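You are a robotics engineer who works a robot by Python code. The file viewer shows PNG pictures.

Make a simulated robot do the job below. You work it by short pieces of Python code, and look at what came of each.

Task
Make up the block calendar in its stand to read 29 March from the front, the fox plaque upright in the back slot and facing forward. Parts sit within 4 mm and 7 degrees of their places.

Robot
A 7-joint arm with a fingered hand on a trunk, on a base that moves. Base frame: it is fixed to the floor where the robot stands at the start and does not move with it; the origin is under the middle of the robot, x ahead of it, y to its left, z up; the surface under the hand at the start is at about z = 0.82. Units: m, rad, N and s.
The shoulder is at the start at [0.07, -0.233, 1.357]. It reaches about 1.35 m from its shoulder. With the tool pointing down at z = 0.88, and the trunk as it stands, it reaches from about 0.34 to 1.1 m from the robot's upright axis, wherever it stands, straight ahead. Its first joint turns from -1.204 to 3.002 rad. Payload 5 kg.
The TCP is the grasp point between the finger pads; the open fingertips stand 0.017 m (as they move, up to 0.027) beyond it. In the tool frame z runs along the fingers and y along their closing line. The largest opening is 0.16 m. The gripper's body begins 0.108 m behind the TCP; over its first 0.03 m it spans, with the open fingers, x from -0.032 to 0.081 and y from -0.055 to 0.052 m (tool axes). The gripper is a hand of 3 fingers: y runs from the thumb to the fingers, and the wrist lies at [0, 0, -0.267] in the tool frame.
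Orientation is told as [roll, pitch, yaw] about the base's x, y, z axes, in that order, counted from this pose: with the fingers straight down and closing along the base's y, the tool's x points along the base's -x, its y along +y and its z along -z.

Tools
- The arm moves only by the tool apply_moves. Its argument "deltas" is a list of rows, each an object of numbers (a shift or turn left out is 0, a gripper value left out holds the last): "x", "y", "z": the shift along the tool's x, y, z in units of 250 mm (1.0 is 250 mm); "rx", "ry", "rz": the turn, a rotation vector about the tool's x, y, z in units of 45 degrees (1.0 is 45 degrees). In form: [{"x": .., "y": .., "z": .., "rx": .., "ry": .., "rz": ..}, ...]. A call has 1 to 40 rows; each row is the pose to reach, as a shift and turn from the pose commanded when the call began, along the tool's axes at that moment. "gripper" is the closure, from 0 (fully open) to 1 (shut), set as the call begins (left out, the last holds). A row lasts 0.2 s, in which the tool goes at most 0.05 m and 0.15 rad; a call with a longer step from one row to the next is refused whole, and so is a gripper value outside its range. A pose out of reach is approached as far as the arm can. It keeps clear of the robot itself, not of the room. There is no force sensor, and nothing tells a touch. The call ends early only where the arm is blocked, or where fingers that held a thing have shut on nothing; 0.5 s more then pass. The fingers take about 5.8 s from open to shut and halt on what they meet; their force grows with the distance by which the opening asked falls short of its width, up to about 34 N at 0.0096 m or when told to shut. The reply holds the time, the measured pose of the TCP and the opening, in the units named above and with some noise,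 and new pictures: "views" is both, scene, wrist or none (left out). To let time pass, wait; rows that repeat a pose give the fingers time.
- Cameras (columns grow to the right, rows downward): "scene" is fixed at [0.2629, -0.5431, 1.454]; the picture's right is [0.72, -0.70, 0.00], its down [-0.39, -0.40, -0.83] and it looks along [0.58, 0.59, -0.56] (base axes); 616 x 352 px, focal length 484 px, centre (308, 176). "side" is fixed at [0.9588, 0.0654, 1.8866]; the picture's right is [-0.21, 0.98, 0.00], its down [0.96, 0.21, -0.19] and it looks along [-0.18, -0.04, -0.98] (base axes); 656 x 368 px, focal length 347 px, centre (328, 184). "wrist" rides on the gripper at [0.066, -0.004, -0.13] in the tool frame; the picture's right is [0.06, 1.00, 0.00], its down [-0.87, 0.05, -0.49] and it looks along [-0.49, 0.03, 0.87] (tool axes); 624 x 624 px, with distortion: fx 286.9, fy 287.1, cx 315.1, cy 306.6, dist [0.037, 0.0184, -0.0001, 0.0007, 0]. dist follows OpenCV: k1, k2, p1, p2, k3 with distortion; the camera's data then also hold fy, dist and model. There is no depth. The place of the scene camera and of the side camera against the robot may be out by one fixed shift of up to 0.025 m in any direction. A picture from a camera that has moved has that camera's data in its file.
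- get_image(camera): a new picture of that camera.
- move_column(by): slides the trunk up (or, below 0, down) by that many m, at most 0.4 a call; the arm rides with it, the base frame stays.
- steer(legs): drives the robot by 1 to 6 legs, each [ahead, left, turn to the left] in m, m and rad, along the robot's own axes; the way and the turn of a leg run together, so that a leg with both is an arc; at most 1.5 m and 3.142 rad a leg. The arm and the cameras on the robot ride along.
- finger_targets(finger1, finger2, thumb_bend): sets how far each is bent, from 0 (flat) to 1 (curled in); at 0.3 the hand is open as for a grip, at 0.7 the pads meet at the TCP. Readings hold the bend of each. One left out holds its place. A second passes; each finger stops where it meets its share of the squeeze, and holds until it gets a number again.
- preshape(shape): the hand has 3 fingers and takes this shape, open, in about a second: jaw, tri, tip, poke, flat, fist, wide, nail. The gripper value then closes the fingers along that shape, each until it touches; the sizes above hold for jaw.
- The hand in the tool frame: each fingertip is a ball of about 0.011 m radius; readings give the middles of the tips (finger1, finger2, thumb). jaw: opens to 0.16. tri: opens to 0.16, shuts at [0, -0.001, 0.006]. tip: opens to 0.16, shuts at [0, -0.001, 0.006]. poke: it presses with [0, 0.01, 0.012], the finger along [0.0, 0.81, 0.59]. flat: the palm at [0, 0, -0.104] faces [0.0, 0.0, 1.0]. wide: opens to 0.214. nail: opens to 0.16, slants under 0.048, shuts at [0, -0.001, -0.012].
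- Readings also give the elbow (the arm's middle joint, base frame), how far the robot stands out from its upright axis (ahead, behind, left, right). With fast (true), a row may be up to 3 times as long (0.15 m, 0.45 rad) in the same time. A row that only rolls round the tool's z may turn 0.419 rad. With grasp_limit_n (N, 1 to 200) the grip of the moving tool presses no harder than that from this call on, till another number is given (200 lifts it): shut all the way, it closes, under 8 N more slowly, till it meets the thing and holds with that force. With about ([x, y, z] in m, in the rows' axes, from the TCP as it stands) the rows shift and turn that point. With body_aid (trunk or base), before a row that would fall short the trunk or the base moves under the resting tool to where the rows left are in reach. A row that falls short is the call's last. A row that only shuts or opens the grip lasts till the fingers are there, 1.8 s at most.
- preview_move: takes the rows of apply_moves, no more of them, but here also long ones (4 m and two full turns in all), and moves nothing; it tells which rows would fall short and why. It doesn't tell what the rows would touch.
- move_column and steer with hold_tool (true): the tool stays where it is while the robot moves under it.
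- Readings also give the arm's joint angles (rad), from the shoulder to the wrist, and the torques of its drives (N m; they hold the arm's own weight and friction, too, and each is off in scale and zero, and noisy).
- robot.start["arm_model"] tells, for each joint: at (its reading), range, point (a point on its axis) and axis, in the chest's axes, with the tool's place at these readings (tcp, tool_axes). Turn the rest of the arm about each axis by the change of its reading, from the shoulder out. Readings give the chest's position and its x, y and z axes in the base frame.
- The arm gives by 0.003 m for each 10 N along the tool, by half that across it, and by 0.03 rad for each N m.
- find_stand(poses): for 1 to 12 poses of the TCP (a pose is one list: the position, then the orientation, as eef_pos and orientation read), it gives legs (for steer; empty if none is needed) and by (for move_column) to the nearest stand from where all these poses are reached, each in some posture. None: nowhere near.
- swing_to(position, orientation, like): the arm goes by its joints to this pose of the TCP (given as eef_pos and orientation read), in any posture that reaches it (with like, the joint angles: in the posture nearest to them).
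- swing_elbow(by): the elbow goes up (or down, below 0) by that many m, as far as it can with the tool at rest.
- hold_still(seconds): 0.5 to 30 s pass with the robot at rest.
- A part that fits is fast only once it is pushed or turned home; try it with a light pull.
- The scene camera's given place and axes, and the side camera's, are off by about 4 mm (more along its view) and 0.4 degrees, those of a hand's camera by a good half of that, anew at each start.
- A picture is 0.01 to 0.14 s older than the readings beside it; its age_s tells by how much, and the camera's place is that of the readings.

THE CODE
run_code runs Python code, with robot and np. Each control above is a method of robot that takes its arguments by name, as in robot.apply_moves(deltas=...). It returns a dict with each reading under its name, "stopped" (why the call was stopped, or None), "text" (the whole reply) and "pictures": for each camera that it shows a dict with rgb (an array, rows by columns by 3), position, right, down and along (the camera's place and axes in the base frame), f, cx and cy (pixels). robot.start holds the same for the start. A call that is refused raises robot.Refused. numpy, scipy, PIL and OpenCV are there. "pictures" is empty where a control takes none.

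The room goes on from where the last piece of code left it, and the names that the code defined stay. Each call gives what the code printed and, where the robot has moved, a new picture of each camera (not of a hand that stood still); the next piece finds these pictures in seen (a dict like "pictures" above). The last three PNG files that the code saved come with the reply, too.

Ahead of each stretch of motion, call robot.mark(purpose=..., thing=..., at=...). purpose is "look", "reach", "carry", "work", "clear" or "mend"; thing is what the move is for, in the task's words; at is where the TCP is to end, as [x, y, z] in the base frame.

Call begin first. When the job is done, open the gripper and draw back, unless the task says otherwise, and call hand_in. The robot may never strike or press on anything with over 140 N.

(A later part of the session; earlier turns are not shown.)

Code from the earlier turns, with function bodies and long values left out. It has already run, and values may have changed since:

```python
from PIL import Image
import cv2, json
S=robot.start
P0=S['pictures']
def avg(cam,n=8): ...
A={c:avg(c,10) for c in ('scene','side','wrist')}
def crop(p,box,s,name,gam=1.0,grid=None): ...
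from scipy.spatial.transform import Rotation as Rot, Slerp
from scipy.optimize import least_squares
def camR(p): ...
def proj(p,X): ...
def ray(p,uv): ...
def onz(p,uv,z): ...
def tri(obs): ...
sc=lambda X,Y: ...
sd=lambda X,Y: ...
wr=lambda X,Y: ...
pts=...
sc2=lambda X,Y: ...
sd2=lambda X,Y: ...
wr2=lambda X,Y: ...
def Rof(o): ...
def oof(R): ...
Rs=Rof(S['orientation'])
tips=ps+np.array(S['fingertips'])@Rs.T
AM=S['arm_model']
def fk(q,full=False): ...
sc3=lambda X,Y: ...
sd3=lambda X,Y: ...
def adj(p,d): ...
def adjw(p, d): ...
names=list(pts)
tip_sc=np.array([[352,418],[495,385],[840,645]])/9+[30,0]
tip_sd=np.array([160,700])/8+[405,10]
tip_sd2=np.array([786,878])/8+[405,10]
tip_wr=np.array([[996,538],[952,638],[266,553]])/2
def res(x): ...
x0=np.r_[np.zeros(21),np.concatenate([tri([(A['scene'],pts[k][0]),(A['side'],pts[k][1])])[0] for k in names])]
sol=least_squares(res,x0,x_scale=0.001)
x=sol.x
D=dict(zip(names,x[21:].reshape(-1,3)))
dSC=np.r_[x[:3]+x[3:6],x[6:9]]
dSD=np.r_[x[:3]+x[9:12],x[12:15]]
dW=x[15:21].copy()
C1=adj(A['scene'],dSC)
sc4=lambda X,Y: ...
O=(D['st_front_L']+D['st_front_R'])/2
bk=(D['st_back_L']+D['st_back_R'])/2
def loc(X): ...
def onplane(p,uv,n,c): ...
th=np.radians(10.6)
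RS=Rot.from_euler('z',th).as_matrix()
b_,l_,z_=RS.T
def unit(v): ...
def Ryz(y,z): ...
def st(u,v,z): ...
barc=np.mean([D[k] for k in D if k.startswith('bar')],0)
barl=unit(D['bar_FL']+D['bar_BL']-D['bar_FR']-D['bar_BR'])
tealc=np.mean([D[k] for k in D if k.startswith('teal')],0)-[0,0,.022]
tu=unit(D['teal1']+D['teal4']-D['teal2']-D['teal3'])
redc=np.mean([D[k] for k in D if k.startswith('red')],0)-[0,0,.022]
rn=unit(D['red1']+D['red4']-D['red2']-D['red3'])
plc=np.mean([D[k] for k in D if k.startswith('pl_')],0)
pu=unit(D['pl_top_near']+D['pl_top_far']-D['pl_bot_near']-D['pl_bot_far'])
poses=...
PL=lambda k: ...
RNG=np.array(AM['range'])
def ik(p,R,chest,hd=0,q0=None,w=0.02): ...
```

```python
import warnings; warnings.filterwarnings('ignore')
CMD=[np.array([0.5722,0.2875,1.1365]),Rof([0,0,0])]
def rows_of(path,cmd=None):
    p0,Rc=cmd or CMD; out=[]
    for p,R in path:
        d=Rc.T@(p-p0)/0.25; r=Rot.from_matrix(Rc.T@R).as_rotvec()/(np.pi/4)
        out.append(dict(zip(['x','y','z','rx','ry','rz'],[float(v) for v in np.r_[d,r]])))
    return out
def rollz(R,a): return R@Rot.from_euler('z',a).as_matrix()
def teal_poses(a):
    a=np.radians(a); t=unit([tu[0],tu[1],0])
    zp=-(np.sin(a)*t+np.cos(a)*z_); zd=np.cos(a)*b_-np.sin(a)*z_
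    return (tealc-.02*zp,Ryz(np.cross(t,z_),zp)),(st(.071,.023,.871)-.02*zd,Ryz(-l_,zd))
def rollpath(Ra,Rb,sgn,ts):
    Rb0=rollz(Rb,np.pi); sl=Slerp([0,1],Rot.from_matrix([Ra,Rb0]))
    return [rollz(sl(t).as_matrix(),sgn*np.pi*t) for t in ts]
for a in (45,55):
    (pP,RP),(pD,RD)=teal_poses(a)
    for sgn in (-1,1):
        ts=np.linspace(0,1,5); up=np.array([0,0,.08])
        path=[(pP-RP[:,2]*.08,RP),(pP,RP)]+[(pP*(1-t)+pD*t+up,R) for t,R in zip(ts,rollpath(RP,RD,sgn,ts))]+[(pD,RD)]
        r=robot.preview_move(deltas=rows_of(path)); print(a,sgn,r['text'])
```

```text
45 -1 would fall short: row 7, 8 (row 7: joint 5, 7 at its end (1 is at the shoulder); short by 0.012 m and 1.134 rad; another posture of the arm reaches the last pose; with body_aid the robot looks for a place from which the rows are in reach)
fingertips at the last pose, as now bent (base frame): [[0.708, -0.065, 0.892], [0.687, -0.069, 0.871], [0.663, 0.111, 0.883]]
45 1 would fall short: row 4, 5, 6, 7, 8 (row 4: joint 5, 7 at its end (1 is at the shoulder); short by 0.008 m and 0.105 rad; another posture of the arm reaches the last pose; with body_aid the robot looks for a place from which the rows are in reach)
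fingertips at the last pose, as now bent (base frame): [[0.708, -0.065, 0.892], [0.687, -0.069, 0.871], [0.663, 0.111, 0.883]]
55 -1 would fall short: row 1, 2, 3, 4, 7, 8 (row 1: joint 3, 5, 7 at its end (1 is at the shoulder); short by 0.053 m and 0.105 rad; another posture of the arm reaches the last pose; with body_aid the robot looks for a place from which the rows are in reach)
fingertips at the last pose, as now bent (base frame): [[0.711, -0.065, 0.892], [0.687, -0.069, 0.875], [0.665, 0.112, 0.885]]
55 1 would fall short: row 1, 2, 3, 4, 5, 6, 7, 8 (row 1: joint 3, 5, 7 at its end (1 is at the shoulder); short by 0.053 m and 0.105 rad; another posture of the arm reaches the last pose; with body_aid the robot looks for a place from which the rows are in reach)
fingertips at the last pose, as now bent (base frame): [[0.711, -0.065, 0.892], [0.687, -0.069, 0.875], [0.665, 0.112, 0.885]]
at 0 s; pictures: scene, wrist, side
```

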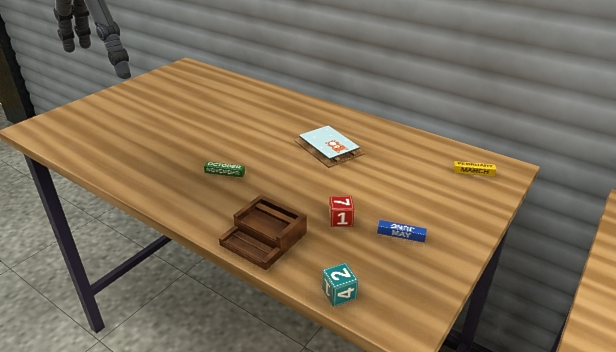

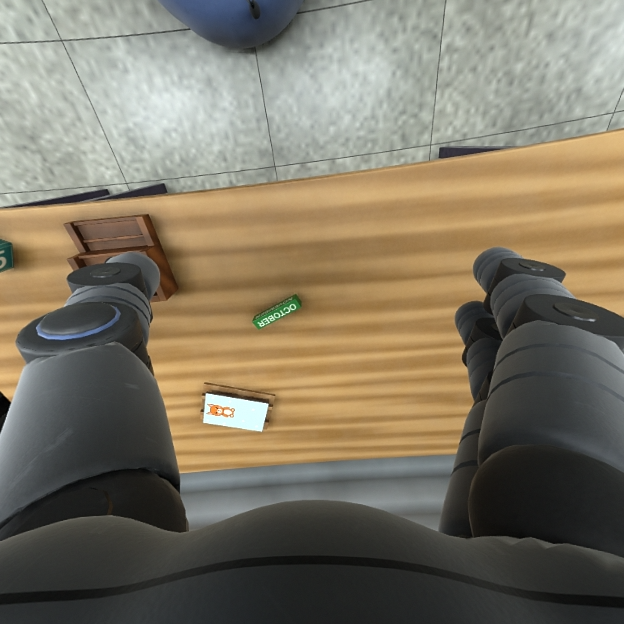

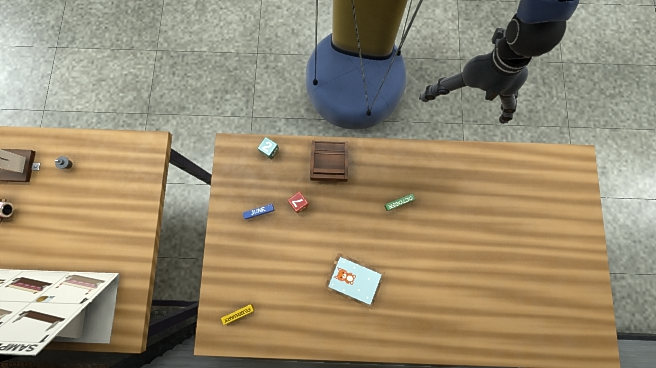

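```python
AX=np.array([unit(a) for a in AM['axis']]); PT=np.array(AM['point']); AT=np.array(AM['at']); TCP0=np.array(AM['tcp']); TA=np.array(AM['tool_axes']).T
def rodr(a,t):
    K=np.array([[0,-a[2],a[1]],[a[2],0,-a[0]],[-a[1],a[0],0]]); return np.eye(3)+np.sin(t)*K+(1-np.cos(t))*K@K
def fkJ(q):
    R=np.eye(3); t=np.zeros(3); P=np.zeros((7,3)); W=np.zeros((7,3))
    for i in range(7):
        P[i]=R@PT[i]+t; W[i]=R@AX[i]; Ri=rodr(AX[i],q[i]-AT[i]); t=t+R@(PT[i]-Ri@PT[i]); R=R@Ri
    p=R@TCP0+t; return p,R@TA,P,np.vstack([np.cross(W,p-P).T,W.T])
def ikn(pl,Rl,q,n=40):
    q=q.copy()
    for i in range(n):
        p,R,P,J=fkJ(q); e=np.r_[pl-p,cv2.Rodrigues(Rl@R.T)[0].ravel()*.3]; J[3:]*=.3
        if np.linalg.norm(e)<2e-4: return q
        dq=J.T@np.linalg.solve(J@J.T+1e-4*np.eye(6),e); q=np.clip(q+dq*min(1,.5/np.abs(dq).max()),RNG[:,0],RNG[:,1])
    return None
rng=np.random.default_rng(0)
def swiv(q):
    P=fkJ(q)[2]; a=unit(P[4]-P[1]); e=P[3]-P[1]; d=unit(-z_+a*a[2]); s=np.cross(a,z_); s=unit(s)
    return np.degrees(np.arctan2(e@s,e@d))   # 0 elbow down, 90 out to the right, 180 up
def manifold(p,R,ch,hd=0,n=120):
    Rc=Rot.from_euler('z',hd).as_matrix(); out=[]
    for i in range(n):
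        q=ikn(Rc.T@(p-ch),Rc.T@R,rng.uniform(RNG[:,0],RNG[:,1]))
        if q is not None and q[1]<1.57: out.append((swiv(q),q))
    out.sort(key=lambda t:t[0]); return out
def show(p,R,ch,hd=0,n=150):
    last=-999
    for s,q in manifold(p,R,np.array(ch),hd,n):
        if s-last>14: last=s; print('   %4.0f'%s,q.round(2),'margin %.2f'%np.minimum(q-RNG[:,0],RNG[:,1]-q).min(),(fkJ(q)[2][3]+ch).round(2))
(pP,RP),(pD,RD)=teal_poses(45)
for ch in ([0.005,0,1.355],[0.005,0,1.53],[0.16,0,1.53]):
    print(ch,'P'); show(pP,RP,ch); print(ch,'D'); show(pD,RD,ch)
```

```text
[0.005, 0, 1.355] P
    -28 [-0.01 -0.4  -0.16  2.2   1.34 -0.91 -2.78] margin 0.00 [ 0.11 -0.01  0.84]
     13 [ 0.11  0.16 -0.18  2.19 -1.47 -1.79  0.39] margin 0.00 [ 0.17 -0.32  0.81]
     30 [ 0.16  0.38 -0.39  2.21 -1.07 -1.72  0.29] margin 0.28 [ 0.19 -0.43  0.84]
     44 [ 0.24  0.56 -0.6   2.22 -0.67 -1.69  0.14] margin 0.29 [ 0.21 -0.51  0.89]
     61 [ 0.39  0.71 -0.91  2.23 -0.16 -1.67 -0.08] margin 0.28 [ 0.26 -0.58  0.96]
     79 [ 0.68  0.8  -1.36  2.23  0.43 -1.68 -0.33] margin 0.29 [ 0.34 -0.61  1.04]
     94 [ 0.97  0.78 -1.78  2.21  0.9  -1.71 -0.52] margin 0.30 [ 0.42 -0.6   1.11]
    109 [ 1.22  0.69 -2.13  2.2   1.3  -1.76 -0.65] margin 0.16 [ 0.49 -0.56  1.18]
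    127 [ 1.68  0.31 -2.37  2.19 -1.47 -0.94  2.46] margin 0.00 [ 0.61 -0.38  1.39]
    141 [ 1.8   0.15 -2.57  2.2  -1.25 -0.89  2.5 ] margin 0.00 [ 0.62 -0.29  1.46]
[0.005, 0, 1.355] D
    -24 [-0.01 -0.4  -0.43  2.17  1.4  -1.12  0.11] margin 0.00 [0.1  0.   0.84]
     25 [ 0.26  0.27 -0.58  2.19 -0.94 -1.53  3.  ] margin 0.00 [ 0.24 -0.36  0.84]
     40 [ 0.34  0.42 -0.85  2.21 -0.14 -1.51  2.49] margin 0.30 [ 0.27 -0.44  0.87]
     54 [ 0.53  0.48 -1.22  2.2   0.8  -1.53  1.9 ] margin 0.31 [ 0.34 -0.46  0.92]
     69 [ 0.79  0.46 -1.56  2.17  1.47 -1.59  1.54] margin 0.00 [ 0.44 -0.45  0.99]
     89 [ 1.29  0.43 -1.72  2.17 -1.47 -1.14 -1.6 ] margin 0.00 [ 0.57 -0.43  1.21]
    104 [ 1.5   0.36 -1.98  2.18 -1.28 -1.08 -1.52] margin 0.19 [ 0.6  -0.4   1.31]
    123 [ 1.72  0.21 -2.26  2.19 -1.06 -1.01 -1.4 ] margin 0.31 [ 0.62 -0.32  1.42]
    149 [ 1.95 -0.07 -2.57  2.2  -0.76 -0.93 -1.22] margin 0.00 [ 0.6  -0.17  1.54]
[0.005, 0, 1.53] P
    -37 [-0.19 -0.4  -0.    1.95  0.67 -0.76 -2.18] margin 0.00 [ 0.01 -0.01  1.02]
    -21 [-0.18 -0.2  -0.18  1.94  0.81 -0.83 -2.03] margin 0.20 [ 0.01 -0.11  0.98]
     -7 [-0.15 -0.03 -0.34  1.94  0.93 -0.9  -1.9 ] margin 0.37 [ 0.02 -0.21  0.97]
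     17 [-0.03  0.24 -0.63  1.92  1.1  -1.03 -1.68] margin 0.36 [ 0.08 -0.35  0.98]
     39 [ 0.13  0.44 -0.92  1.91  1.23 -1.16 -1.47] margin 0.24 [ 0.16 -0.45  1.02]
     53 [ 0.27  0.54 -1.14  1.91  1.27 -1.24 -1.31] margin 0.19 [ 0.22 -0.49  1.06]
     71 [ 0.46  0.63 -1.41  1.91  1.25 -1.34 -1.06] margin 0.22 [ 0.29 -0.53  1.11]
     86 [ 0.65  0.7  -1.64  1.93  1.   -1.42 -0.66] margin 0.46 [ 0.34 -0.56  1.17]
    106 [ 1.21  0.51 -2.07  1.9  -1.28 -1.28  1.91] margin 0.19 [ 0.54 -0.48  1.34]
    131 [ 1.46  0.25 -2.5   1.92 -1.17 -1.09  2.25] margin 0.07 [ 0.61 -0.35  1.44]
[0.005, 0, 1.53] D
    -38 [-0.25 -0.4  -0.2   1.97  0.43 -0.93  0.86] margin 0.00 [-0.02 -0.01  1.02]
    -16 [-0.17 -0.13 -0.42  1.96  0.52 -0.99  1.14] margin 0.28 [ 0.01 -0.15  0.98]
     31 [ 0.13  0.35 -0.91  1.96  0.57 -1.13  1.81] margin 0.55 [ 0.16 -0.4   1.  ]
     46 [ 0.28  0.46 -1.1   1.96  0.51 -1.18  2.08] margin 0.55 [ 0.23 -0.45  1.04]
     62 [ 0.49  0.55 -1.33  1.97  0.38 -1.22  2.43] margin 0.55 [ 0.31 -0.5   1.1 ]
     77 [ 0.72  0.59 -1.58  1.97  0.17 -1.24  2.85] margin 0.15 [ 0.39 -0.52  1.17]
     91 [ 0.98  0.57 -1.83  1.97 -0.11 -1.25 -2.95] margin 0.06 [ 0.47 -0.5   1.25]
    116 [ 1.38  0.33 -2.27  1.96 -0.5  -1.18 -2.1 ] margin 0.30 [ 0.59 -0.39  1.41]
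    132 [ 1.53  0.13 -2.49  1.96 -0.57 -1.12 -1.73] margin 0.08 [ 0.63 -0.28  1.48]
[0.16, 0, 1.53] P
    -51 [-0.51 -0.4  -0.07  2.16  0.56 -0.7  -2.09] margin 0.00 [ 0.01 -0.01  1.06]
    -37 [-0.49 -0.21 -0.22  2.16  0.74 -0.74 -2.01] margin 0.19 [ 0.   -0.11  1.03]
    -21 [-0.44 -0.01 -0.39  2.15  0.93 -0.78 -1.92] margin 0.36 [ 0.02 -0.21  1.01]
     15 [-0.18  0.39 -0.85  2.12  1.4  -0.93 -1.75] margin 0.06 [ 0.16 -0.42  1.  ]
     62 [ 0.33  0.67 -1.13  2.12 -1.47 -1.78  1.41] margin 0.00 [ 0.39 -0.55  1.1 ]
     79 [ 0.59  0.74 -1.49  2.14 -1.06 -1.71  1.28] margin 0.30 [ 0.47 -0.59  1.17]
     94 [ 0.81  0.76 -1.81  2.16 -0.65 -1.67  1.09] margin 0.34 [ 0.53 -0.59  1.23]
    119 [ 1.12  0.65 -2.33  2.17  0.16 -1.65  0.69] margin 0.24 [ 0.63 -0.55  1.31]
[0.16, 0, 1.53] D
    -57 [-0.58 -0.4  -0.29  2.17  0.37 -0.82  0.85] margin 0.00 [-0.02 -0.    1.08]
    -41 [-0.5  -0.2  -0.44  2.16  0.54 -0.85  0.97] margin 0.20 [-0.01 -0.11  1.03]
    -23 [-0.39  0.01 -0.62  2.16  0.73 -0.89  1.1 ] margin 0.36 [ 0.04 -0.22  1.  ]
     -4 [-0.24  0.21 -0.84  2.15  0.92 -0.95  1.24] margin 0.36 [ 0.12 -0.32  0.98]
     11 [-0.08  0.33 -1.04  2.14  1.08 -1.    1.34] margin 0.37 [ 0.2  -0.39  0.99]
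     49 [ 0.39  0.48 -1.63  2.12  1.46 -1.16  1.56] margin 0.01 [ 0.42 -0.46  1.05]
     79 [ 0.91  0.4  -1.82  2.12 -1.47 -1.57 -1.57] margin 0.00 [ 0.64 -0.42  1.2 ]
     93 [ 1.07  0.4  -2.03  2.15 -0.95 -1.52 -1.88] margin 0.37 [ 0.68 -0.42  1.26]
    109 [ 1.2   0.38 -2.28  2.17 -0.21 -1.5  -2.41] margin 0.29 [ 0.71 -0.42  1.32]
    124 [ 1.26  0.29 -2.53  2.16  0.63 -1.51 -3.  ] margin 0.00 [ 0.73 -0.37  1.34]
at 0 s; pictures: none, as the robot has not moved
```

```python
def rows_of(path,cmd=None):
    p0,Rc=cmd or CMD; out=[]; last=np.zeros(3)
    for p,R in path:
        d=Rc.T@(p-p0)/0.25; r=Rot.from_matrix(Rc.T@R).as_rotvec(); n=np.linalg.norm(r)
        if n>1e-6:
            r2=r*(n-2*np.pi)/n
            if np.linalg.norm(r2-last)<np.linalg.norm(r-last): r=r2
        last=r
        out.append(dict(zip(['x','y','z','rx','ry','rz'],[float(v) for v in np.r_[d,r/(np.pi/4)]])))
    return out
for a in (40,45):
    (pP,RP),(pD,RD)=teal_poses(a)
    ts=np.linspace(0,1,9); up=np.array([0,0,.08])
    path=[(pP-RP[:,2]*.08,RP),(pP,RP)]+[(pP*(1-t)+pD*t+up,R) for t,R in zip(ts,rollpath(RP,RD,-1,ts))]+[(pD,RD)]
    r=robot.preview_move(deltas=rows_of(path)); print(a,r['text'])
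for k in ('barP','plP','plU','plD'):
    for ch in ([0.15,0,1.355],):
        print(k,ch); show(*poses[k],ch)
for k in ('plP','plU','plD'):
    for ch in ([0.05,0,1.355],[0.15,0,1.53]):
        print(k,ch); show(*poses[k],ch)
```

```text
40 every row is in reach
fingertips at the last pose, as now bent (base frame): [[0.706, -0.066, 0.893], [0.687, -0.069, 0.87], [0.662, 0.111, 0.882]]
45 every row is in reach
fingertips at the last pose, as now bent (base frame): [[0.708, -0.065, 0.892], [0.687, -0.069, 0.871], [0.663, 0.111, 0.883]]
barP [0.15, 0, 1.355]
   -145 [ 1.66 -0.21  2.57  0.78  0.83  0.71  1.69] margin 0.00 [ 0.77 -0.13  1.38]
   -109 [ 1.47 -0.24  1.9   0.48  1.32  0.26  2.21] margin 0.14 [ 0.76 -0.13  1.29]
    -50 [ 1.32 -0.21  0.84  0.24  1.46 -0.71  2.59] margin 0.01 [ 0.76 -0.14  1.24]
    -11 [ 1.   -0.04  0.18  0.67 -1.07 -1.77 -1.23] margin 0.23 [ 0.71 -0.22  1.09]
      3 [ 1.1  -0.13 -0.13  0.48  1.32 -1.63  2.92] margin 0.08 [ 0.73 -0.15  1.14]
     44 [ 1.3   0.08 -0.76  0.25 -1.46 -0.82 -0.63] margin 0.01 [ 0.76 -0.25  1.24]
     59 [ 1.35  0.07 -1.04  0.24 -1.46 -0.55 -0.57] margin 0.01 [ 0.77 -0.24  1.25]
     73 [ 1.38  0.07 -1.29  0.26 -1.45 -0.31 -0.5 ] margin 0.01 [ 0.77 -0.23  1.26]
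     89 [ 1.41  0.08 -1.57  0.34 -1.42 -0.04 -0.39] margin 0.04 [ 0.77 -0.24  1.27]
    107 [ 1.47  0.1  -1.87  0.46 -1.34  0.23 -0.25] margin 0.13 [ 0.77 -0.25  1.29]
    128 [ 1.57  0.1  -2.26  0.64 -1.12  0.53  0.01] margin 0.31 [ 0.78 -0.26  1.33]
    143 [ 1.64  0.08 -2.51  0.76 -0.88  0.69  0.24] margin 0.06 [ 0.78 -0.26  1.37]
plP [0.15, 0, 1.355]
    -13 [ 0.63 -0.34 -0.1   1.27 -0.53 -2.   -2.18] margin 0.00 [ 0.56 -0.04  0.95]
      5 [ 0.65 -0.21 -0.41  1.3   0.22 -1.98 -2.71] margin 0.03 [ 0.57 -0.1   0.94]
     86 [ 1.39  0.06 -1.58  1.05 -1.47 -0.15 -0.41] margin 0.00 [ 0.77 -0.23  1.25]
    101 [ 1.5   0.05 -1.81  1.1  -1.32  0.05 -0.33] margin 0.14 [ 0.77 -0.23  1.31]
    115 [ 1.61  0.02 -2.03  1.15 -1.16  0.22 -0.22] margin 0.31 [ 0.78 -0.21  1.36]
    129 [ 1.71 -0.04 -2.26  1.2  -0.96  0.37 -0.09] margin 0.31 [ 0.77 -0.18  1.41]
    150 [ 1.84 -0.16 -2.57  1.26 -0.6   0.53  0.16] margin 0.00 [ 0.75 -0.13  1.47]
plU [0.15, 0, 1.355]
    -55 [-0.61 -0.4  -0.25  2.42 -0.19 -0.37  1.16] margin 0.00 [-0.05 -0.    0.91]
    -30 [-0.48 -0.08 -0.49  2.42  0.24 -0.37  1.2 ] margin 0.10 [-0.01 -0.17  0.84]
    -12 [-0.34  0.13 -0.68  2.41  0.54 -0.38  1.22] margin 0.10 [ 0.06 -0.28  0.82]
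      8 [-0.13  0.32 -0.95  2.41  0.89 -0.4   1.25] margin 0.10 [ 0.17 -0.38  0.82]
     35 [ 0.22  0.47 -1.37  2.4   1.33 -0.42  1.27] margin 0.11 [ 0.34 -0.45  0.85]
plD [0.15, 0, 1.355]
    -59 [-0.63 -0.4  -0.15  2.27 -0.28 -0.2   1.2 ] margin 0.00 [-0.06 -0.01  0.92]
    -43 [-0.58 -0.19 -0.31  2.27 -0.01 -0.19  1.25] margin 0.21 [-0.05 -0.12  0.87]
    -28 [-0.5  -0.01 -0.46  2.27  0.22 -0.19  1.3 ] margin 0.24 [-0.03 -0.21  0.85]
    -10 [-0.37  0.2  -0.67  2.27  0.52 -0.21  1.36] margin 0.25 [ 0.04 -0.32  0.83]
     13 [-0.13  0.41 -1.    2.26  0.9  -0.25  1.43] margin 0.26 [ 0.17 -0.43  0.83]
     29 [ 0.09  0.5  -1.28  2.25  1.16 -0.3   1.47] margin 0.27 [ 0.27 -0.47  0.85]
     48 [ 0.37  0.53 -1.62  2.23  1.47 -0.36  1.5 ] margin 0.00 [ 0.4  -0.48  0.89]
plP [0.05, 0, 1.355]
     -9 [ 1.04 -0.27  0.03  0.55 -1.33 -1.73 -1.4 ] margin 0.13 [ 0.6  -0.08  1.12]
      6 [ 0.85 -0.27 -0.35  0.92  0.39 -1.82 -2.91] margin 0.09 [ 0.54 -0.07  1.03]
     77 [ 1.37 -0.16 -1.41  0.4  -1.47 -0.25 -0.85] margin 0.00 [ 0.65 -0.1   1.26]
     94 [ 1.43 -0.15 -1.69  0.48 -1.4   0.03 -0.74] margin 0.06 [ 0.66 -0.11  1.28]
    109 [ 1.49 -0.15 -1.94  0.57 -1.31  0.25 -0.62] margin 0.16 [ 0.66 -0.11  1.3 ]
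    129 [ 1.59 -0.17 -2.26  0.71 -1.09  0.52 -0.39] margin 0.23 [ 0.66 -0.11  1.34]
    145 [ 1.68 -0.2  -2.52  0.82 -0.82  0.69 -0.14] margin 0.05 [ 0.66 -0.1   1.38]
plP [0.15, 0, 1.53]
     -6 [ 0.72 -0.39 -0.28  0.75  1.37 -1.47  2.42] margin 0.01 [ 0.58 -0.01  1.17]
     13 [ 0.82 -0.15 -0.41  0.72 -1.42 -1.37 -1.15] margin 0.05 [ 0.64 -0.13  1.18]
     51 [ 1.01 -0.04 -1.04  0.72 -1.43 -0.76 -0.84] margin 0.04 [ 0.7  -0.18  1.25]
     67 [ 1.1  -0.02 -1.32  0.75 -1.37 -0.5  -0.73] margin 0.09 [ 0.72 -0.18  1.29]
     85 [ 1.2  -0.02 -1.62  0.8  -1.28 -0.22 -0.6 ] margin 0.18 [ 0.74 -0.19  1.33]
     99 [ 1.29 -0.03 -1.86  0.84 -1.18 -0.03 -0.48] margin 0.28 [ 0.75 -0.18  1.37]
    115 [ 1.39 -0.06 -2.12  0.9  -1.03  0.17 -0.33] margin 0.34 [ 0.76 -0.16  1.41]
    130 [ 1.47 -0.11 -2.35  0.96 -0.86  0.33 -0.16] margin 0.22 [ 0.76 -0.14  1.45]
    144 [ 1.54 -0.18 -2.57  1.01 -0.65  0.44  0.03] margin 0.00 [ 0.76 -0.11  1.49]
plU [0.05, 0, 1.355]
    -41 [-0.37 -0.4  -0.19  2.29 -0.14 -0.46  1.19] margin 0.00 [-0.03 -0.01  0.86]
    -24 [-0.3  -0.18 -0.35  2.29  0.12 -0.46  1.25] margin 0.22 [-0.01 -0.12  0.82]
     -6 [-0.2   0.04 -0.54  2.29  0.4  -0.47  1.32] margin 0.23 [ 0.04 -0.24  0.8 ]
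     11 [-0.06  0.23 -0.74  2.28  0.66 -0.49  1.37] margin 0.23 [ 0.11 -0.33  0.8 ]
     30 [ 0.13  0.39 -1.    2.28  0.94 -0.53  1.43] margin 0.24 [ 0.21 -0.42  0.83]
     45 [ 0.33  0.48 -1.24  2.27  1.17 -0.56  1.47] margin 0.25 [ 0.29 -0.46  0.87]
     64 [ 0.61  0.52 -1.58  2.26  1.47 -0.62  1.5 ] margin 0.00 [ 0.4  -0.48  0.94]
    126 [ 1.64  0.25 -2.39  2.28 -0.65 -2.01 -1.77] margin 0.00 [ 0.67 -0.34  1.37]
plU [0.15, 0, 1.53]
    -61 [-0.62 -0.4  -0.06  2.11 -0.34 -0.04  1.2 ] margin 0.00 [-0.05 -0.01  1.09]
    -45 [-0.58 -0.2  -0.24  2.12 -0.08 -0.03  1.28] margin 0.20 [-0.06 -0.11  1.05]
    -15 [-0.42  0.17 -0.6   2.11  0.42 -0.05  1.44] margin 0.40 [ 0.02 -0.31  1.01]
      2 [-0.28  0.33 -0.83  2.1   0.69 -0.09  1.51] margin 0.41 [ 0.09 -0.39  1.  ]
     34 [ 0.12  0.52 -1.37  2.08  1.2  -0.21  1.64] margin 0.27 [ 0.28 -0.48  1.03]
     52 [ 0.37  0.53 -1.69  2.06  1.47 -0.3   1.68] margin 0.00 [ 0.39 -0.48  1.06]
plD [0.05, 0, 1.355]
    -44 [-0.41 -0.4  -0.1   2.15 -0.24 -0.28  1.22] margin 0.00 [-0.05 -0.01  0.87]
    -25 [-0.35 -0.15 -0.31  2.16  0.06 -0.27  1.32] margin 0.25 [-0.04 -0.14  0.82]
     -7 [-0.26  0.07 -0.51  2.15  0.34 -0.29  1.4 ] margin 0.36 [ 0.   -0.25  0.8 ]
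      8 [-0.15  0.23 -0.69  2.15  0.56 -0.31  1.47] margin 0.37 [ 0.06 -0.34  0.81]
     23 [-0.01  0.37 -0.9   2.14  0.78 -0.35  1.54] margin 0.37 [ 0.14 -0.41  0.82]
     44 [ 0.24  0.5  -1.23  2.12  1.08 -0.42  1.62] margin 0.38 [ 0.25 -0.47  0.86]
     60 [ 0.47  0.54 -1.53  2.11  1.32 -0.49  1.67] margin 0.14 [ 0.35 -0.49  0.91]
plD [0.15, 0, 1.53]
    -63 [-0.57 -0.4   0.02  1.93 -0.41  0.1   1.17] margin 0.00 [-0.03 -0.01  1.07]
    -33 [-0.51 -0.04 -0.35  1.94  0.1   0.13  1.39] margin 0.36 [-0.03 -0.2   1.02]
    -16 [-0.42  0.15 -0.57  1.93  0.39  0.1   1.51] margin 0.55 [ 0.02 -0.3   1.01]
     -1 [-0.3   0.29 -0.78  1.92  0.64  0.06  1.6 ] margin 0.59 [ 0.08 -0.37  1.  ]
     13 [-0.16  0.4  -1.    1.9   0.86 -0.    1.69] margin 0.60 [ 0.15 -0.42  1.01]
     37 [ 0.14  0.5  -1.42  1.87  1.22 -0.14  1.81] margin 0.25 [ 0.29 -0.47  1.03]
     52 [ 0.34  0.5  -1.7   1.85  1.44 -0.25  1.86] margin 0.03 [ 0.38 -0.47  1.05]
at 0 s; pictures: scene, wrist, side
```

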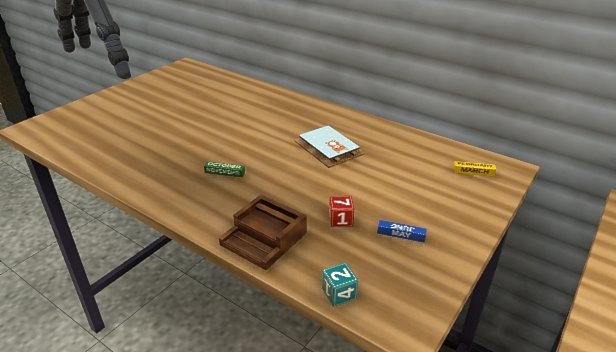

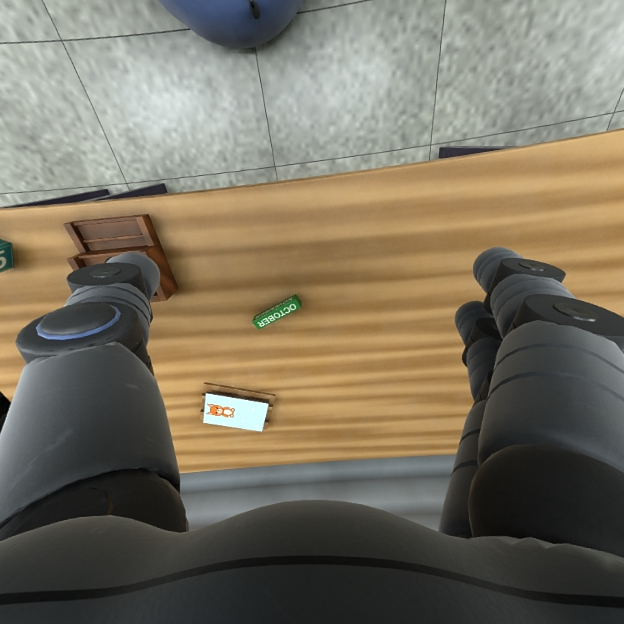

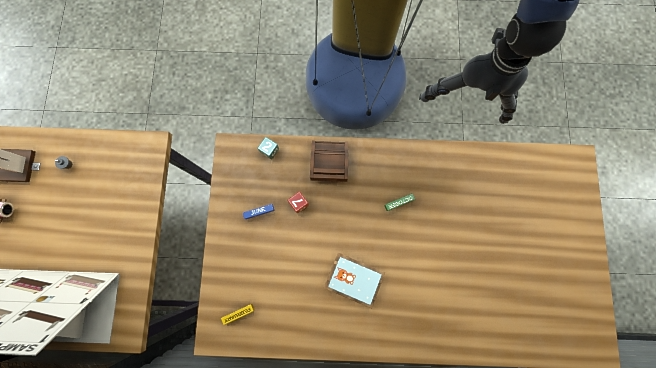

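```python
from scipy.interpolate import CubicSpline
LOG=[]
def timed(fn,vs=0.04,ws=0.13,rs=0.13,acc=2,N=400):
    """fn(t in 0..1)->(p,R); rows with eased ends"""
    ts=np.linspace(0,1,N); P=[fn(t) for t in ts]; c=[0]
    for (p0,Ra),(p1,Rb) in zip(P,P[1:]):
        c.append(c[-1]+max(np.linalg.norm(p1-p0)/vs,np.linalg.norm(Rot.from_matrix(Ra.T@Rb).as_rotvec())/ws,1e-9))
    c=np.array(c); n=1
    while True:
        w=np.array([min(1,(i+1)/(acc+1),(n-i)/(acc+1)) for i in range(n)])
        if w.sum()>=c[-1]: break
        n+=1
    return [fn(np.interp(s,c,ts)) for s in np.cumsum(w)/w.sum()*c[-1]]
def bez(ps,t):
    ps=[np.array(p,float) for p in ps]
    while len(ps)>1: ps=[a*(1-t)+b*t for a,b in zip(ps,ps[1:])]
    return ps[0]
def sm(t,a=0,b=1): t=np.clip((t-a)/(b-a),0,1); return t*t*(3-2*t)
def seg(p1,R1=None,via=(),start=None,rt=None):
    p0,Ra=start or CMD; p0=p0.copy(); R1=Ra if R1 is None else R1; sl=Slerp([0,1],Rot.from_matrix([Ra,R1]))
    return lambda t:(bez([p0,*via,p1],t),sl(t if rt is None else sm(t,*rt)).as_matrix())
def report(r):
    global LAST; LAST=r
    Rm=Rof(r['orientation'])
    print('t',r['time_s'],'stopped',r['stopped'],'| pos',r['eef_pos'],'err mm',((r['eef_pos']-CMD[0])*1000).round(1),'rot err',Rot.from_matrix(Rm@CMD[1].T).as_rotvec().round(3),'w',r['grip_width'])
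    print('   tips',r['fingertips'],'bend',r['bend'],'\n   q',r['joint angles'],'tau',r['joint torques'],'\n   chest',r['chest position'],'base',r['robot x, y, heading'])
def go(path,**kw):
    r=robot.apply_moves(deltas=rows_of(path),**kw); CMD[0],CMD[1]=path[-1][0].copy(),path[-1][1].copy(); report(r)
    if r['stopped']: print(r['text'])
    return r
def snap(name,n=4):
    e={c:avg(c,n) for c in ('wrist','scene','side')}; e['r']=LAST; e['cmd']=(CMD[0].copy(),CMD[1].copy()); e['name']=name; LOG.append(e)
    w=e['wrist']; print(len(LOG)-1,name,'cam in read tool',Rof(LAST['orientation']).T@(w['position']-LAST['eef_pos']),'in cmd tool',CMD[1].T@(w['position']-CMD[0])); return e
LOG.append(dict(A,r=S,cmd=(CMD[0].copy(),CMD[1].copy()),name='start'))
RCT=camR(P0['wrist'])@Rs; PCT=np.array([0.066,-0.004,-0.13])
def wcam(p,R):
    q=dict(A['wrist']); q['position']=p+R@PCT; q['right'],q['down'],q['along']=RCT@R.T; return q
(pP,RP),(pD,RD)=teal_poses(43)
pre=pP-RP[:,2]*.07
f=seg(pre,RP,via=[(0.62,0.02,1.0)])
for t in (.35,.45,.55,.65): print(t,f(t)[0],proj(wcam(*f(t)),[redc,tealc,D['st_back_L'],D['st_back_R'],D['st_front_R']]).round(0).tolist())
```

```text
0.35 [0.6013 0.1093 1.0459] [[222.0, 319.0], [90.0, 242.0], [293.0, 279.0], [215.0, 292.0], [169.0, 197.0]]
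0.45 [0.6081 0.0617 1.0219] [[254.0, 314.0], [119.0, 239.0], [334.0, 273.0], [250.0, 289.0], [202.0, 188.0]]
0.55 [0.6141 0.0155 0.9987] [[287.0, 309.0], [149.0, 237.0], [380.0, 268.0], [287.0, 286.0], [238.0, 180.0]]
0.65 [ 0.6194 -0.0291  0.9762] [[321.0, 305.0], [180.0, 235.0], [434.0, 264.0], [327.0, 283.0], [280.0, 171.0]]
at 0 s; pictures: none, as the robot has not moved
```

```python
robot.mark(purpose='reach',thing='teal number cube (2)',at=[float(v) for v in pP])
path=timed(lambda t:f(t*.52),vs=.045); print(len(path))
r=go(path,gripper=0.1)
e=snap('half')
crop(e['wrist'],(190,150,410,350),6,'a.png',0.7)
```

```text
9
t 2.9 stopped None | pos [0.6118, 0.0279, 1.0069] err mm [-0.5 -1.3  1.4] rot err [0.001 0.002 0.004] w 0.1431
   tips [[0.015, 0.0826, 0.0069], [-0.0149, 0.0829, 0.007], [0.0004, -0.0833, 0.0045]] bend [0.34, 0.34, 0.35] 
   q [2.0, 0.129, -2.051, 2.22, -1.248, -0.194, 2.204] tau [41.08, 1.0, 16.38, -1.65, -1.07, -0.23, -0.28] 
   chest [0.0056, -0.0017, 1.3571] base [0.0023, 0.0017, 0.003]
1 half cam in read tool [ 0.0658 -0.003  -0.1299] in cmd tool [ 0.0653 -0.005  -0.1314]
at 3 s; pictures: scene, wrist, side, a.png
```

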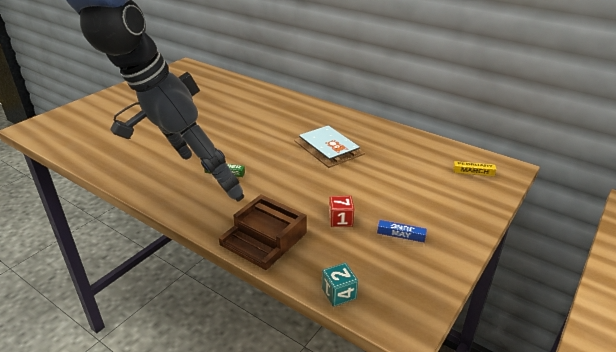

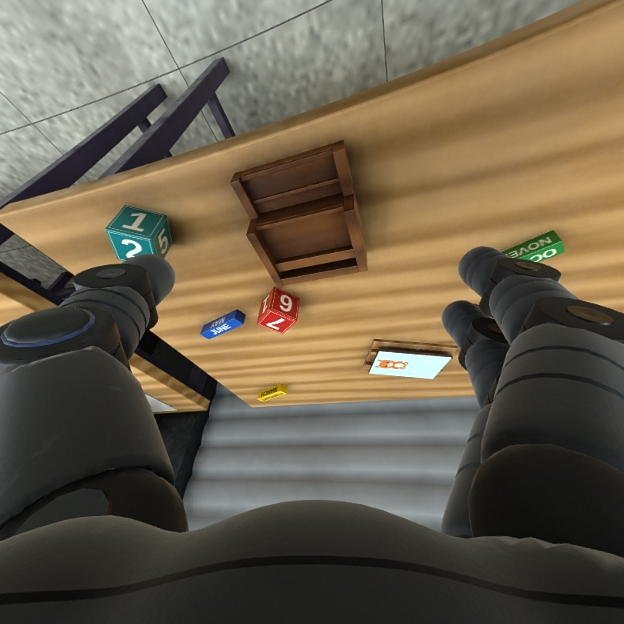

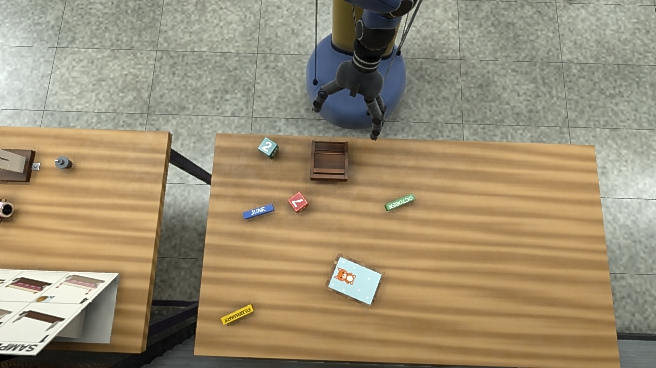

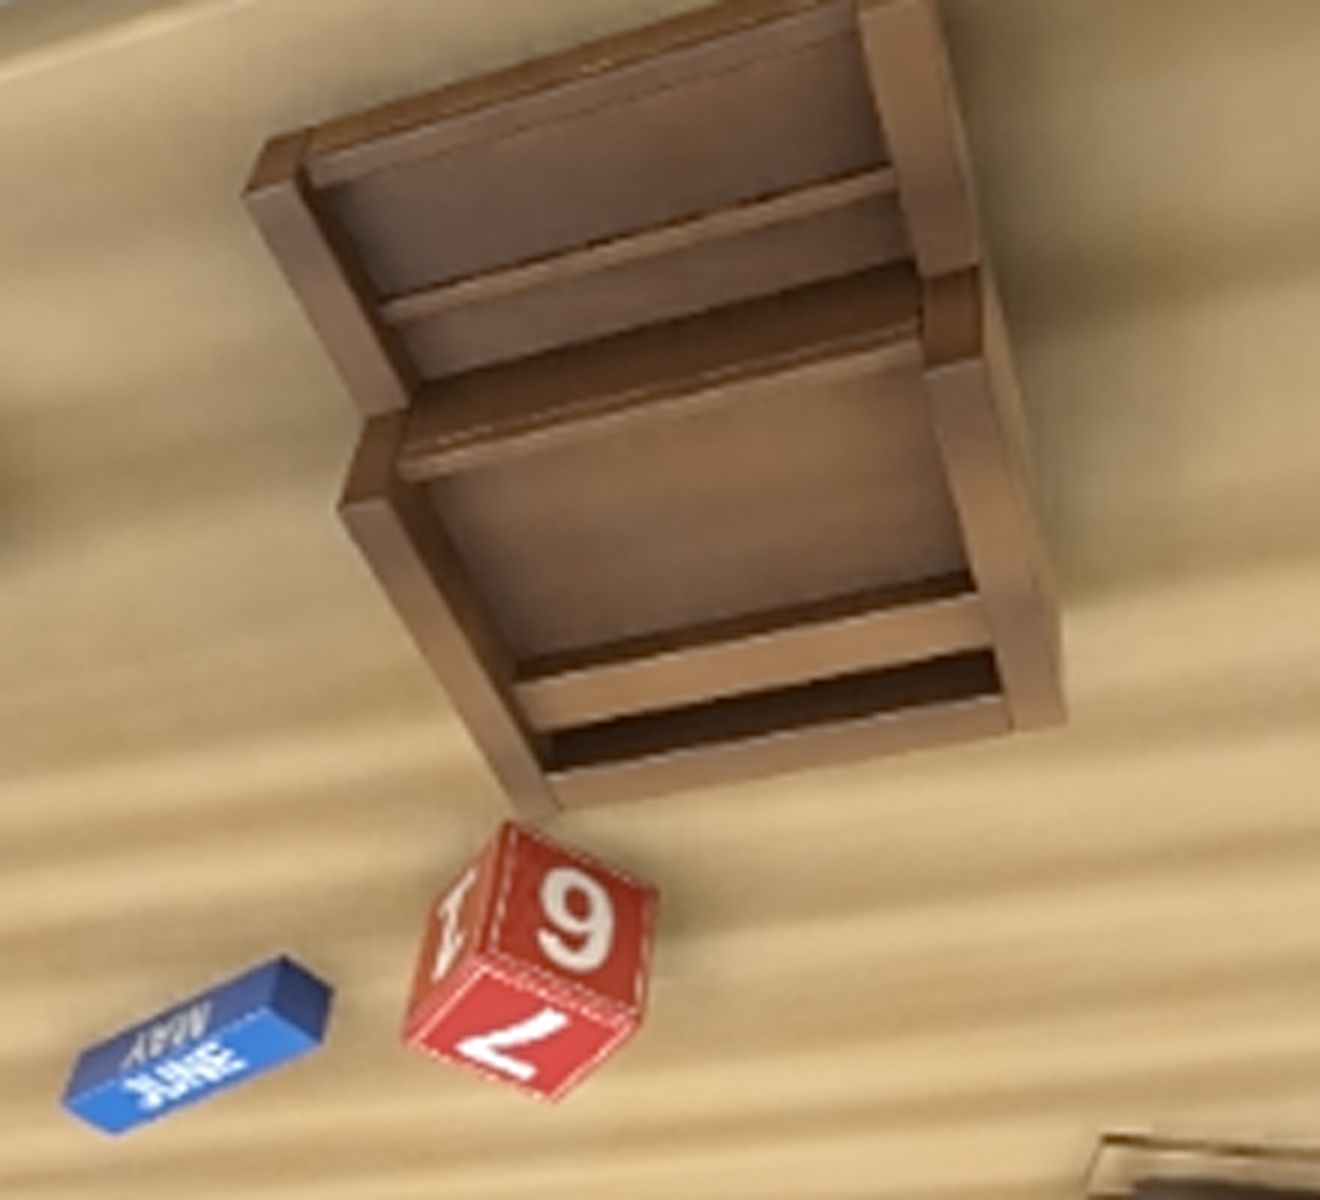

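```python
e=LOG[1]
crop(e['wrist'],(222,134,378,292),8,'a.png',0.6)
crop(e['wrist'],(98,196,182,268),14,'b.png',0.7)
a=crop(e['wrist'],(356,330,466,386),12,None,0.8); b=crop(e['wrist'],(220,372,330,412),12,None,0.8)
Image.fromarray(np.vstack([a,b])).save('c.png')
```

```text
at 3 s; pictures: a.png, b.png, c.png
```

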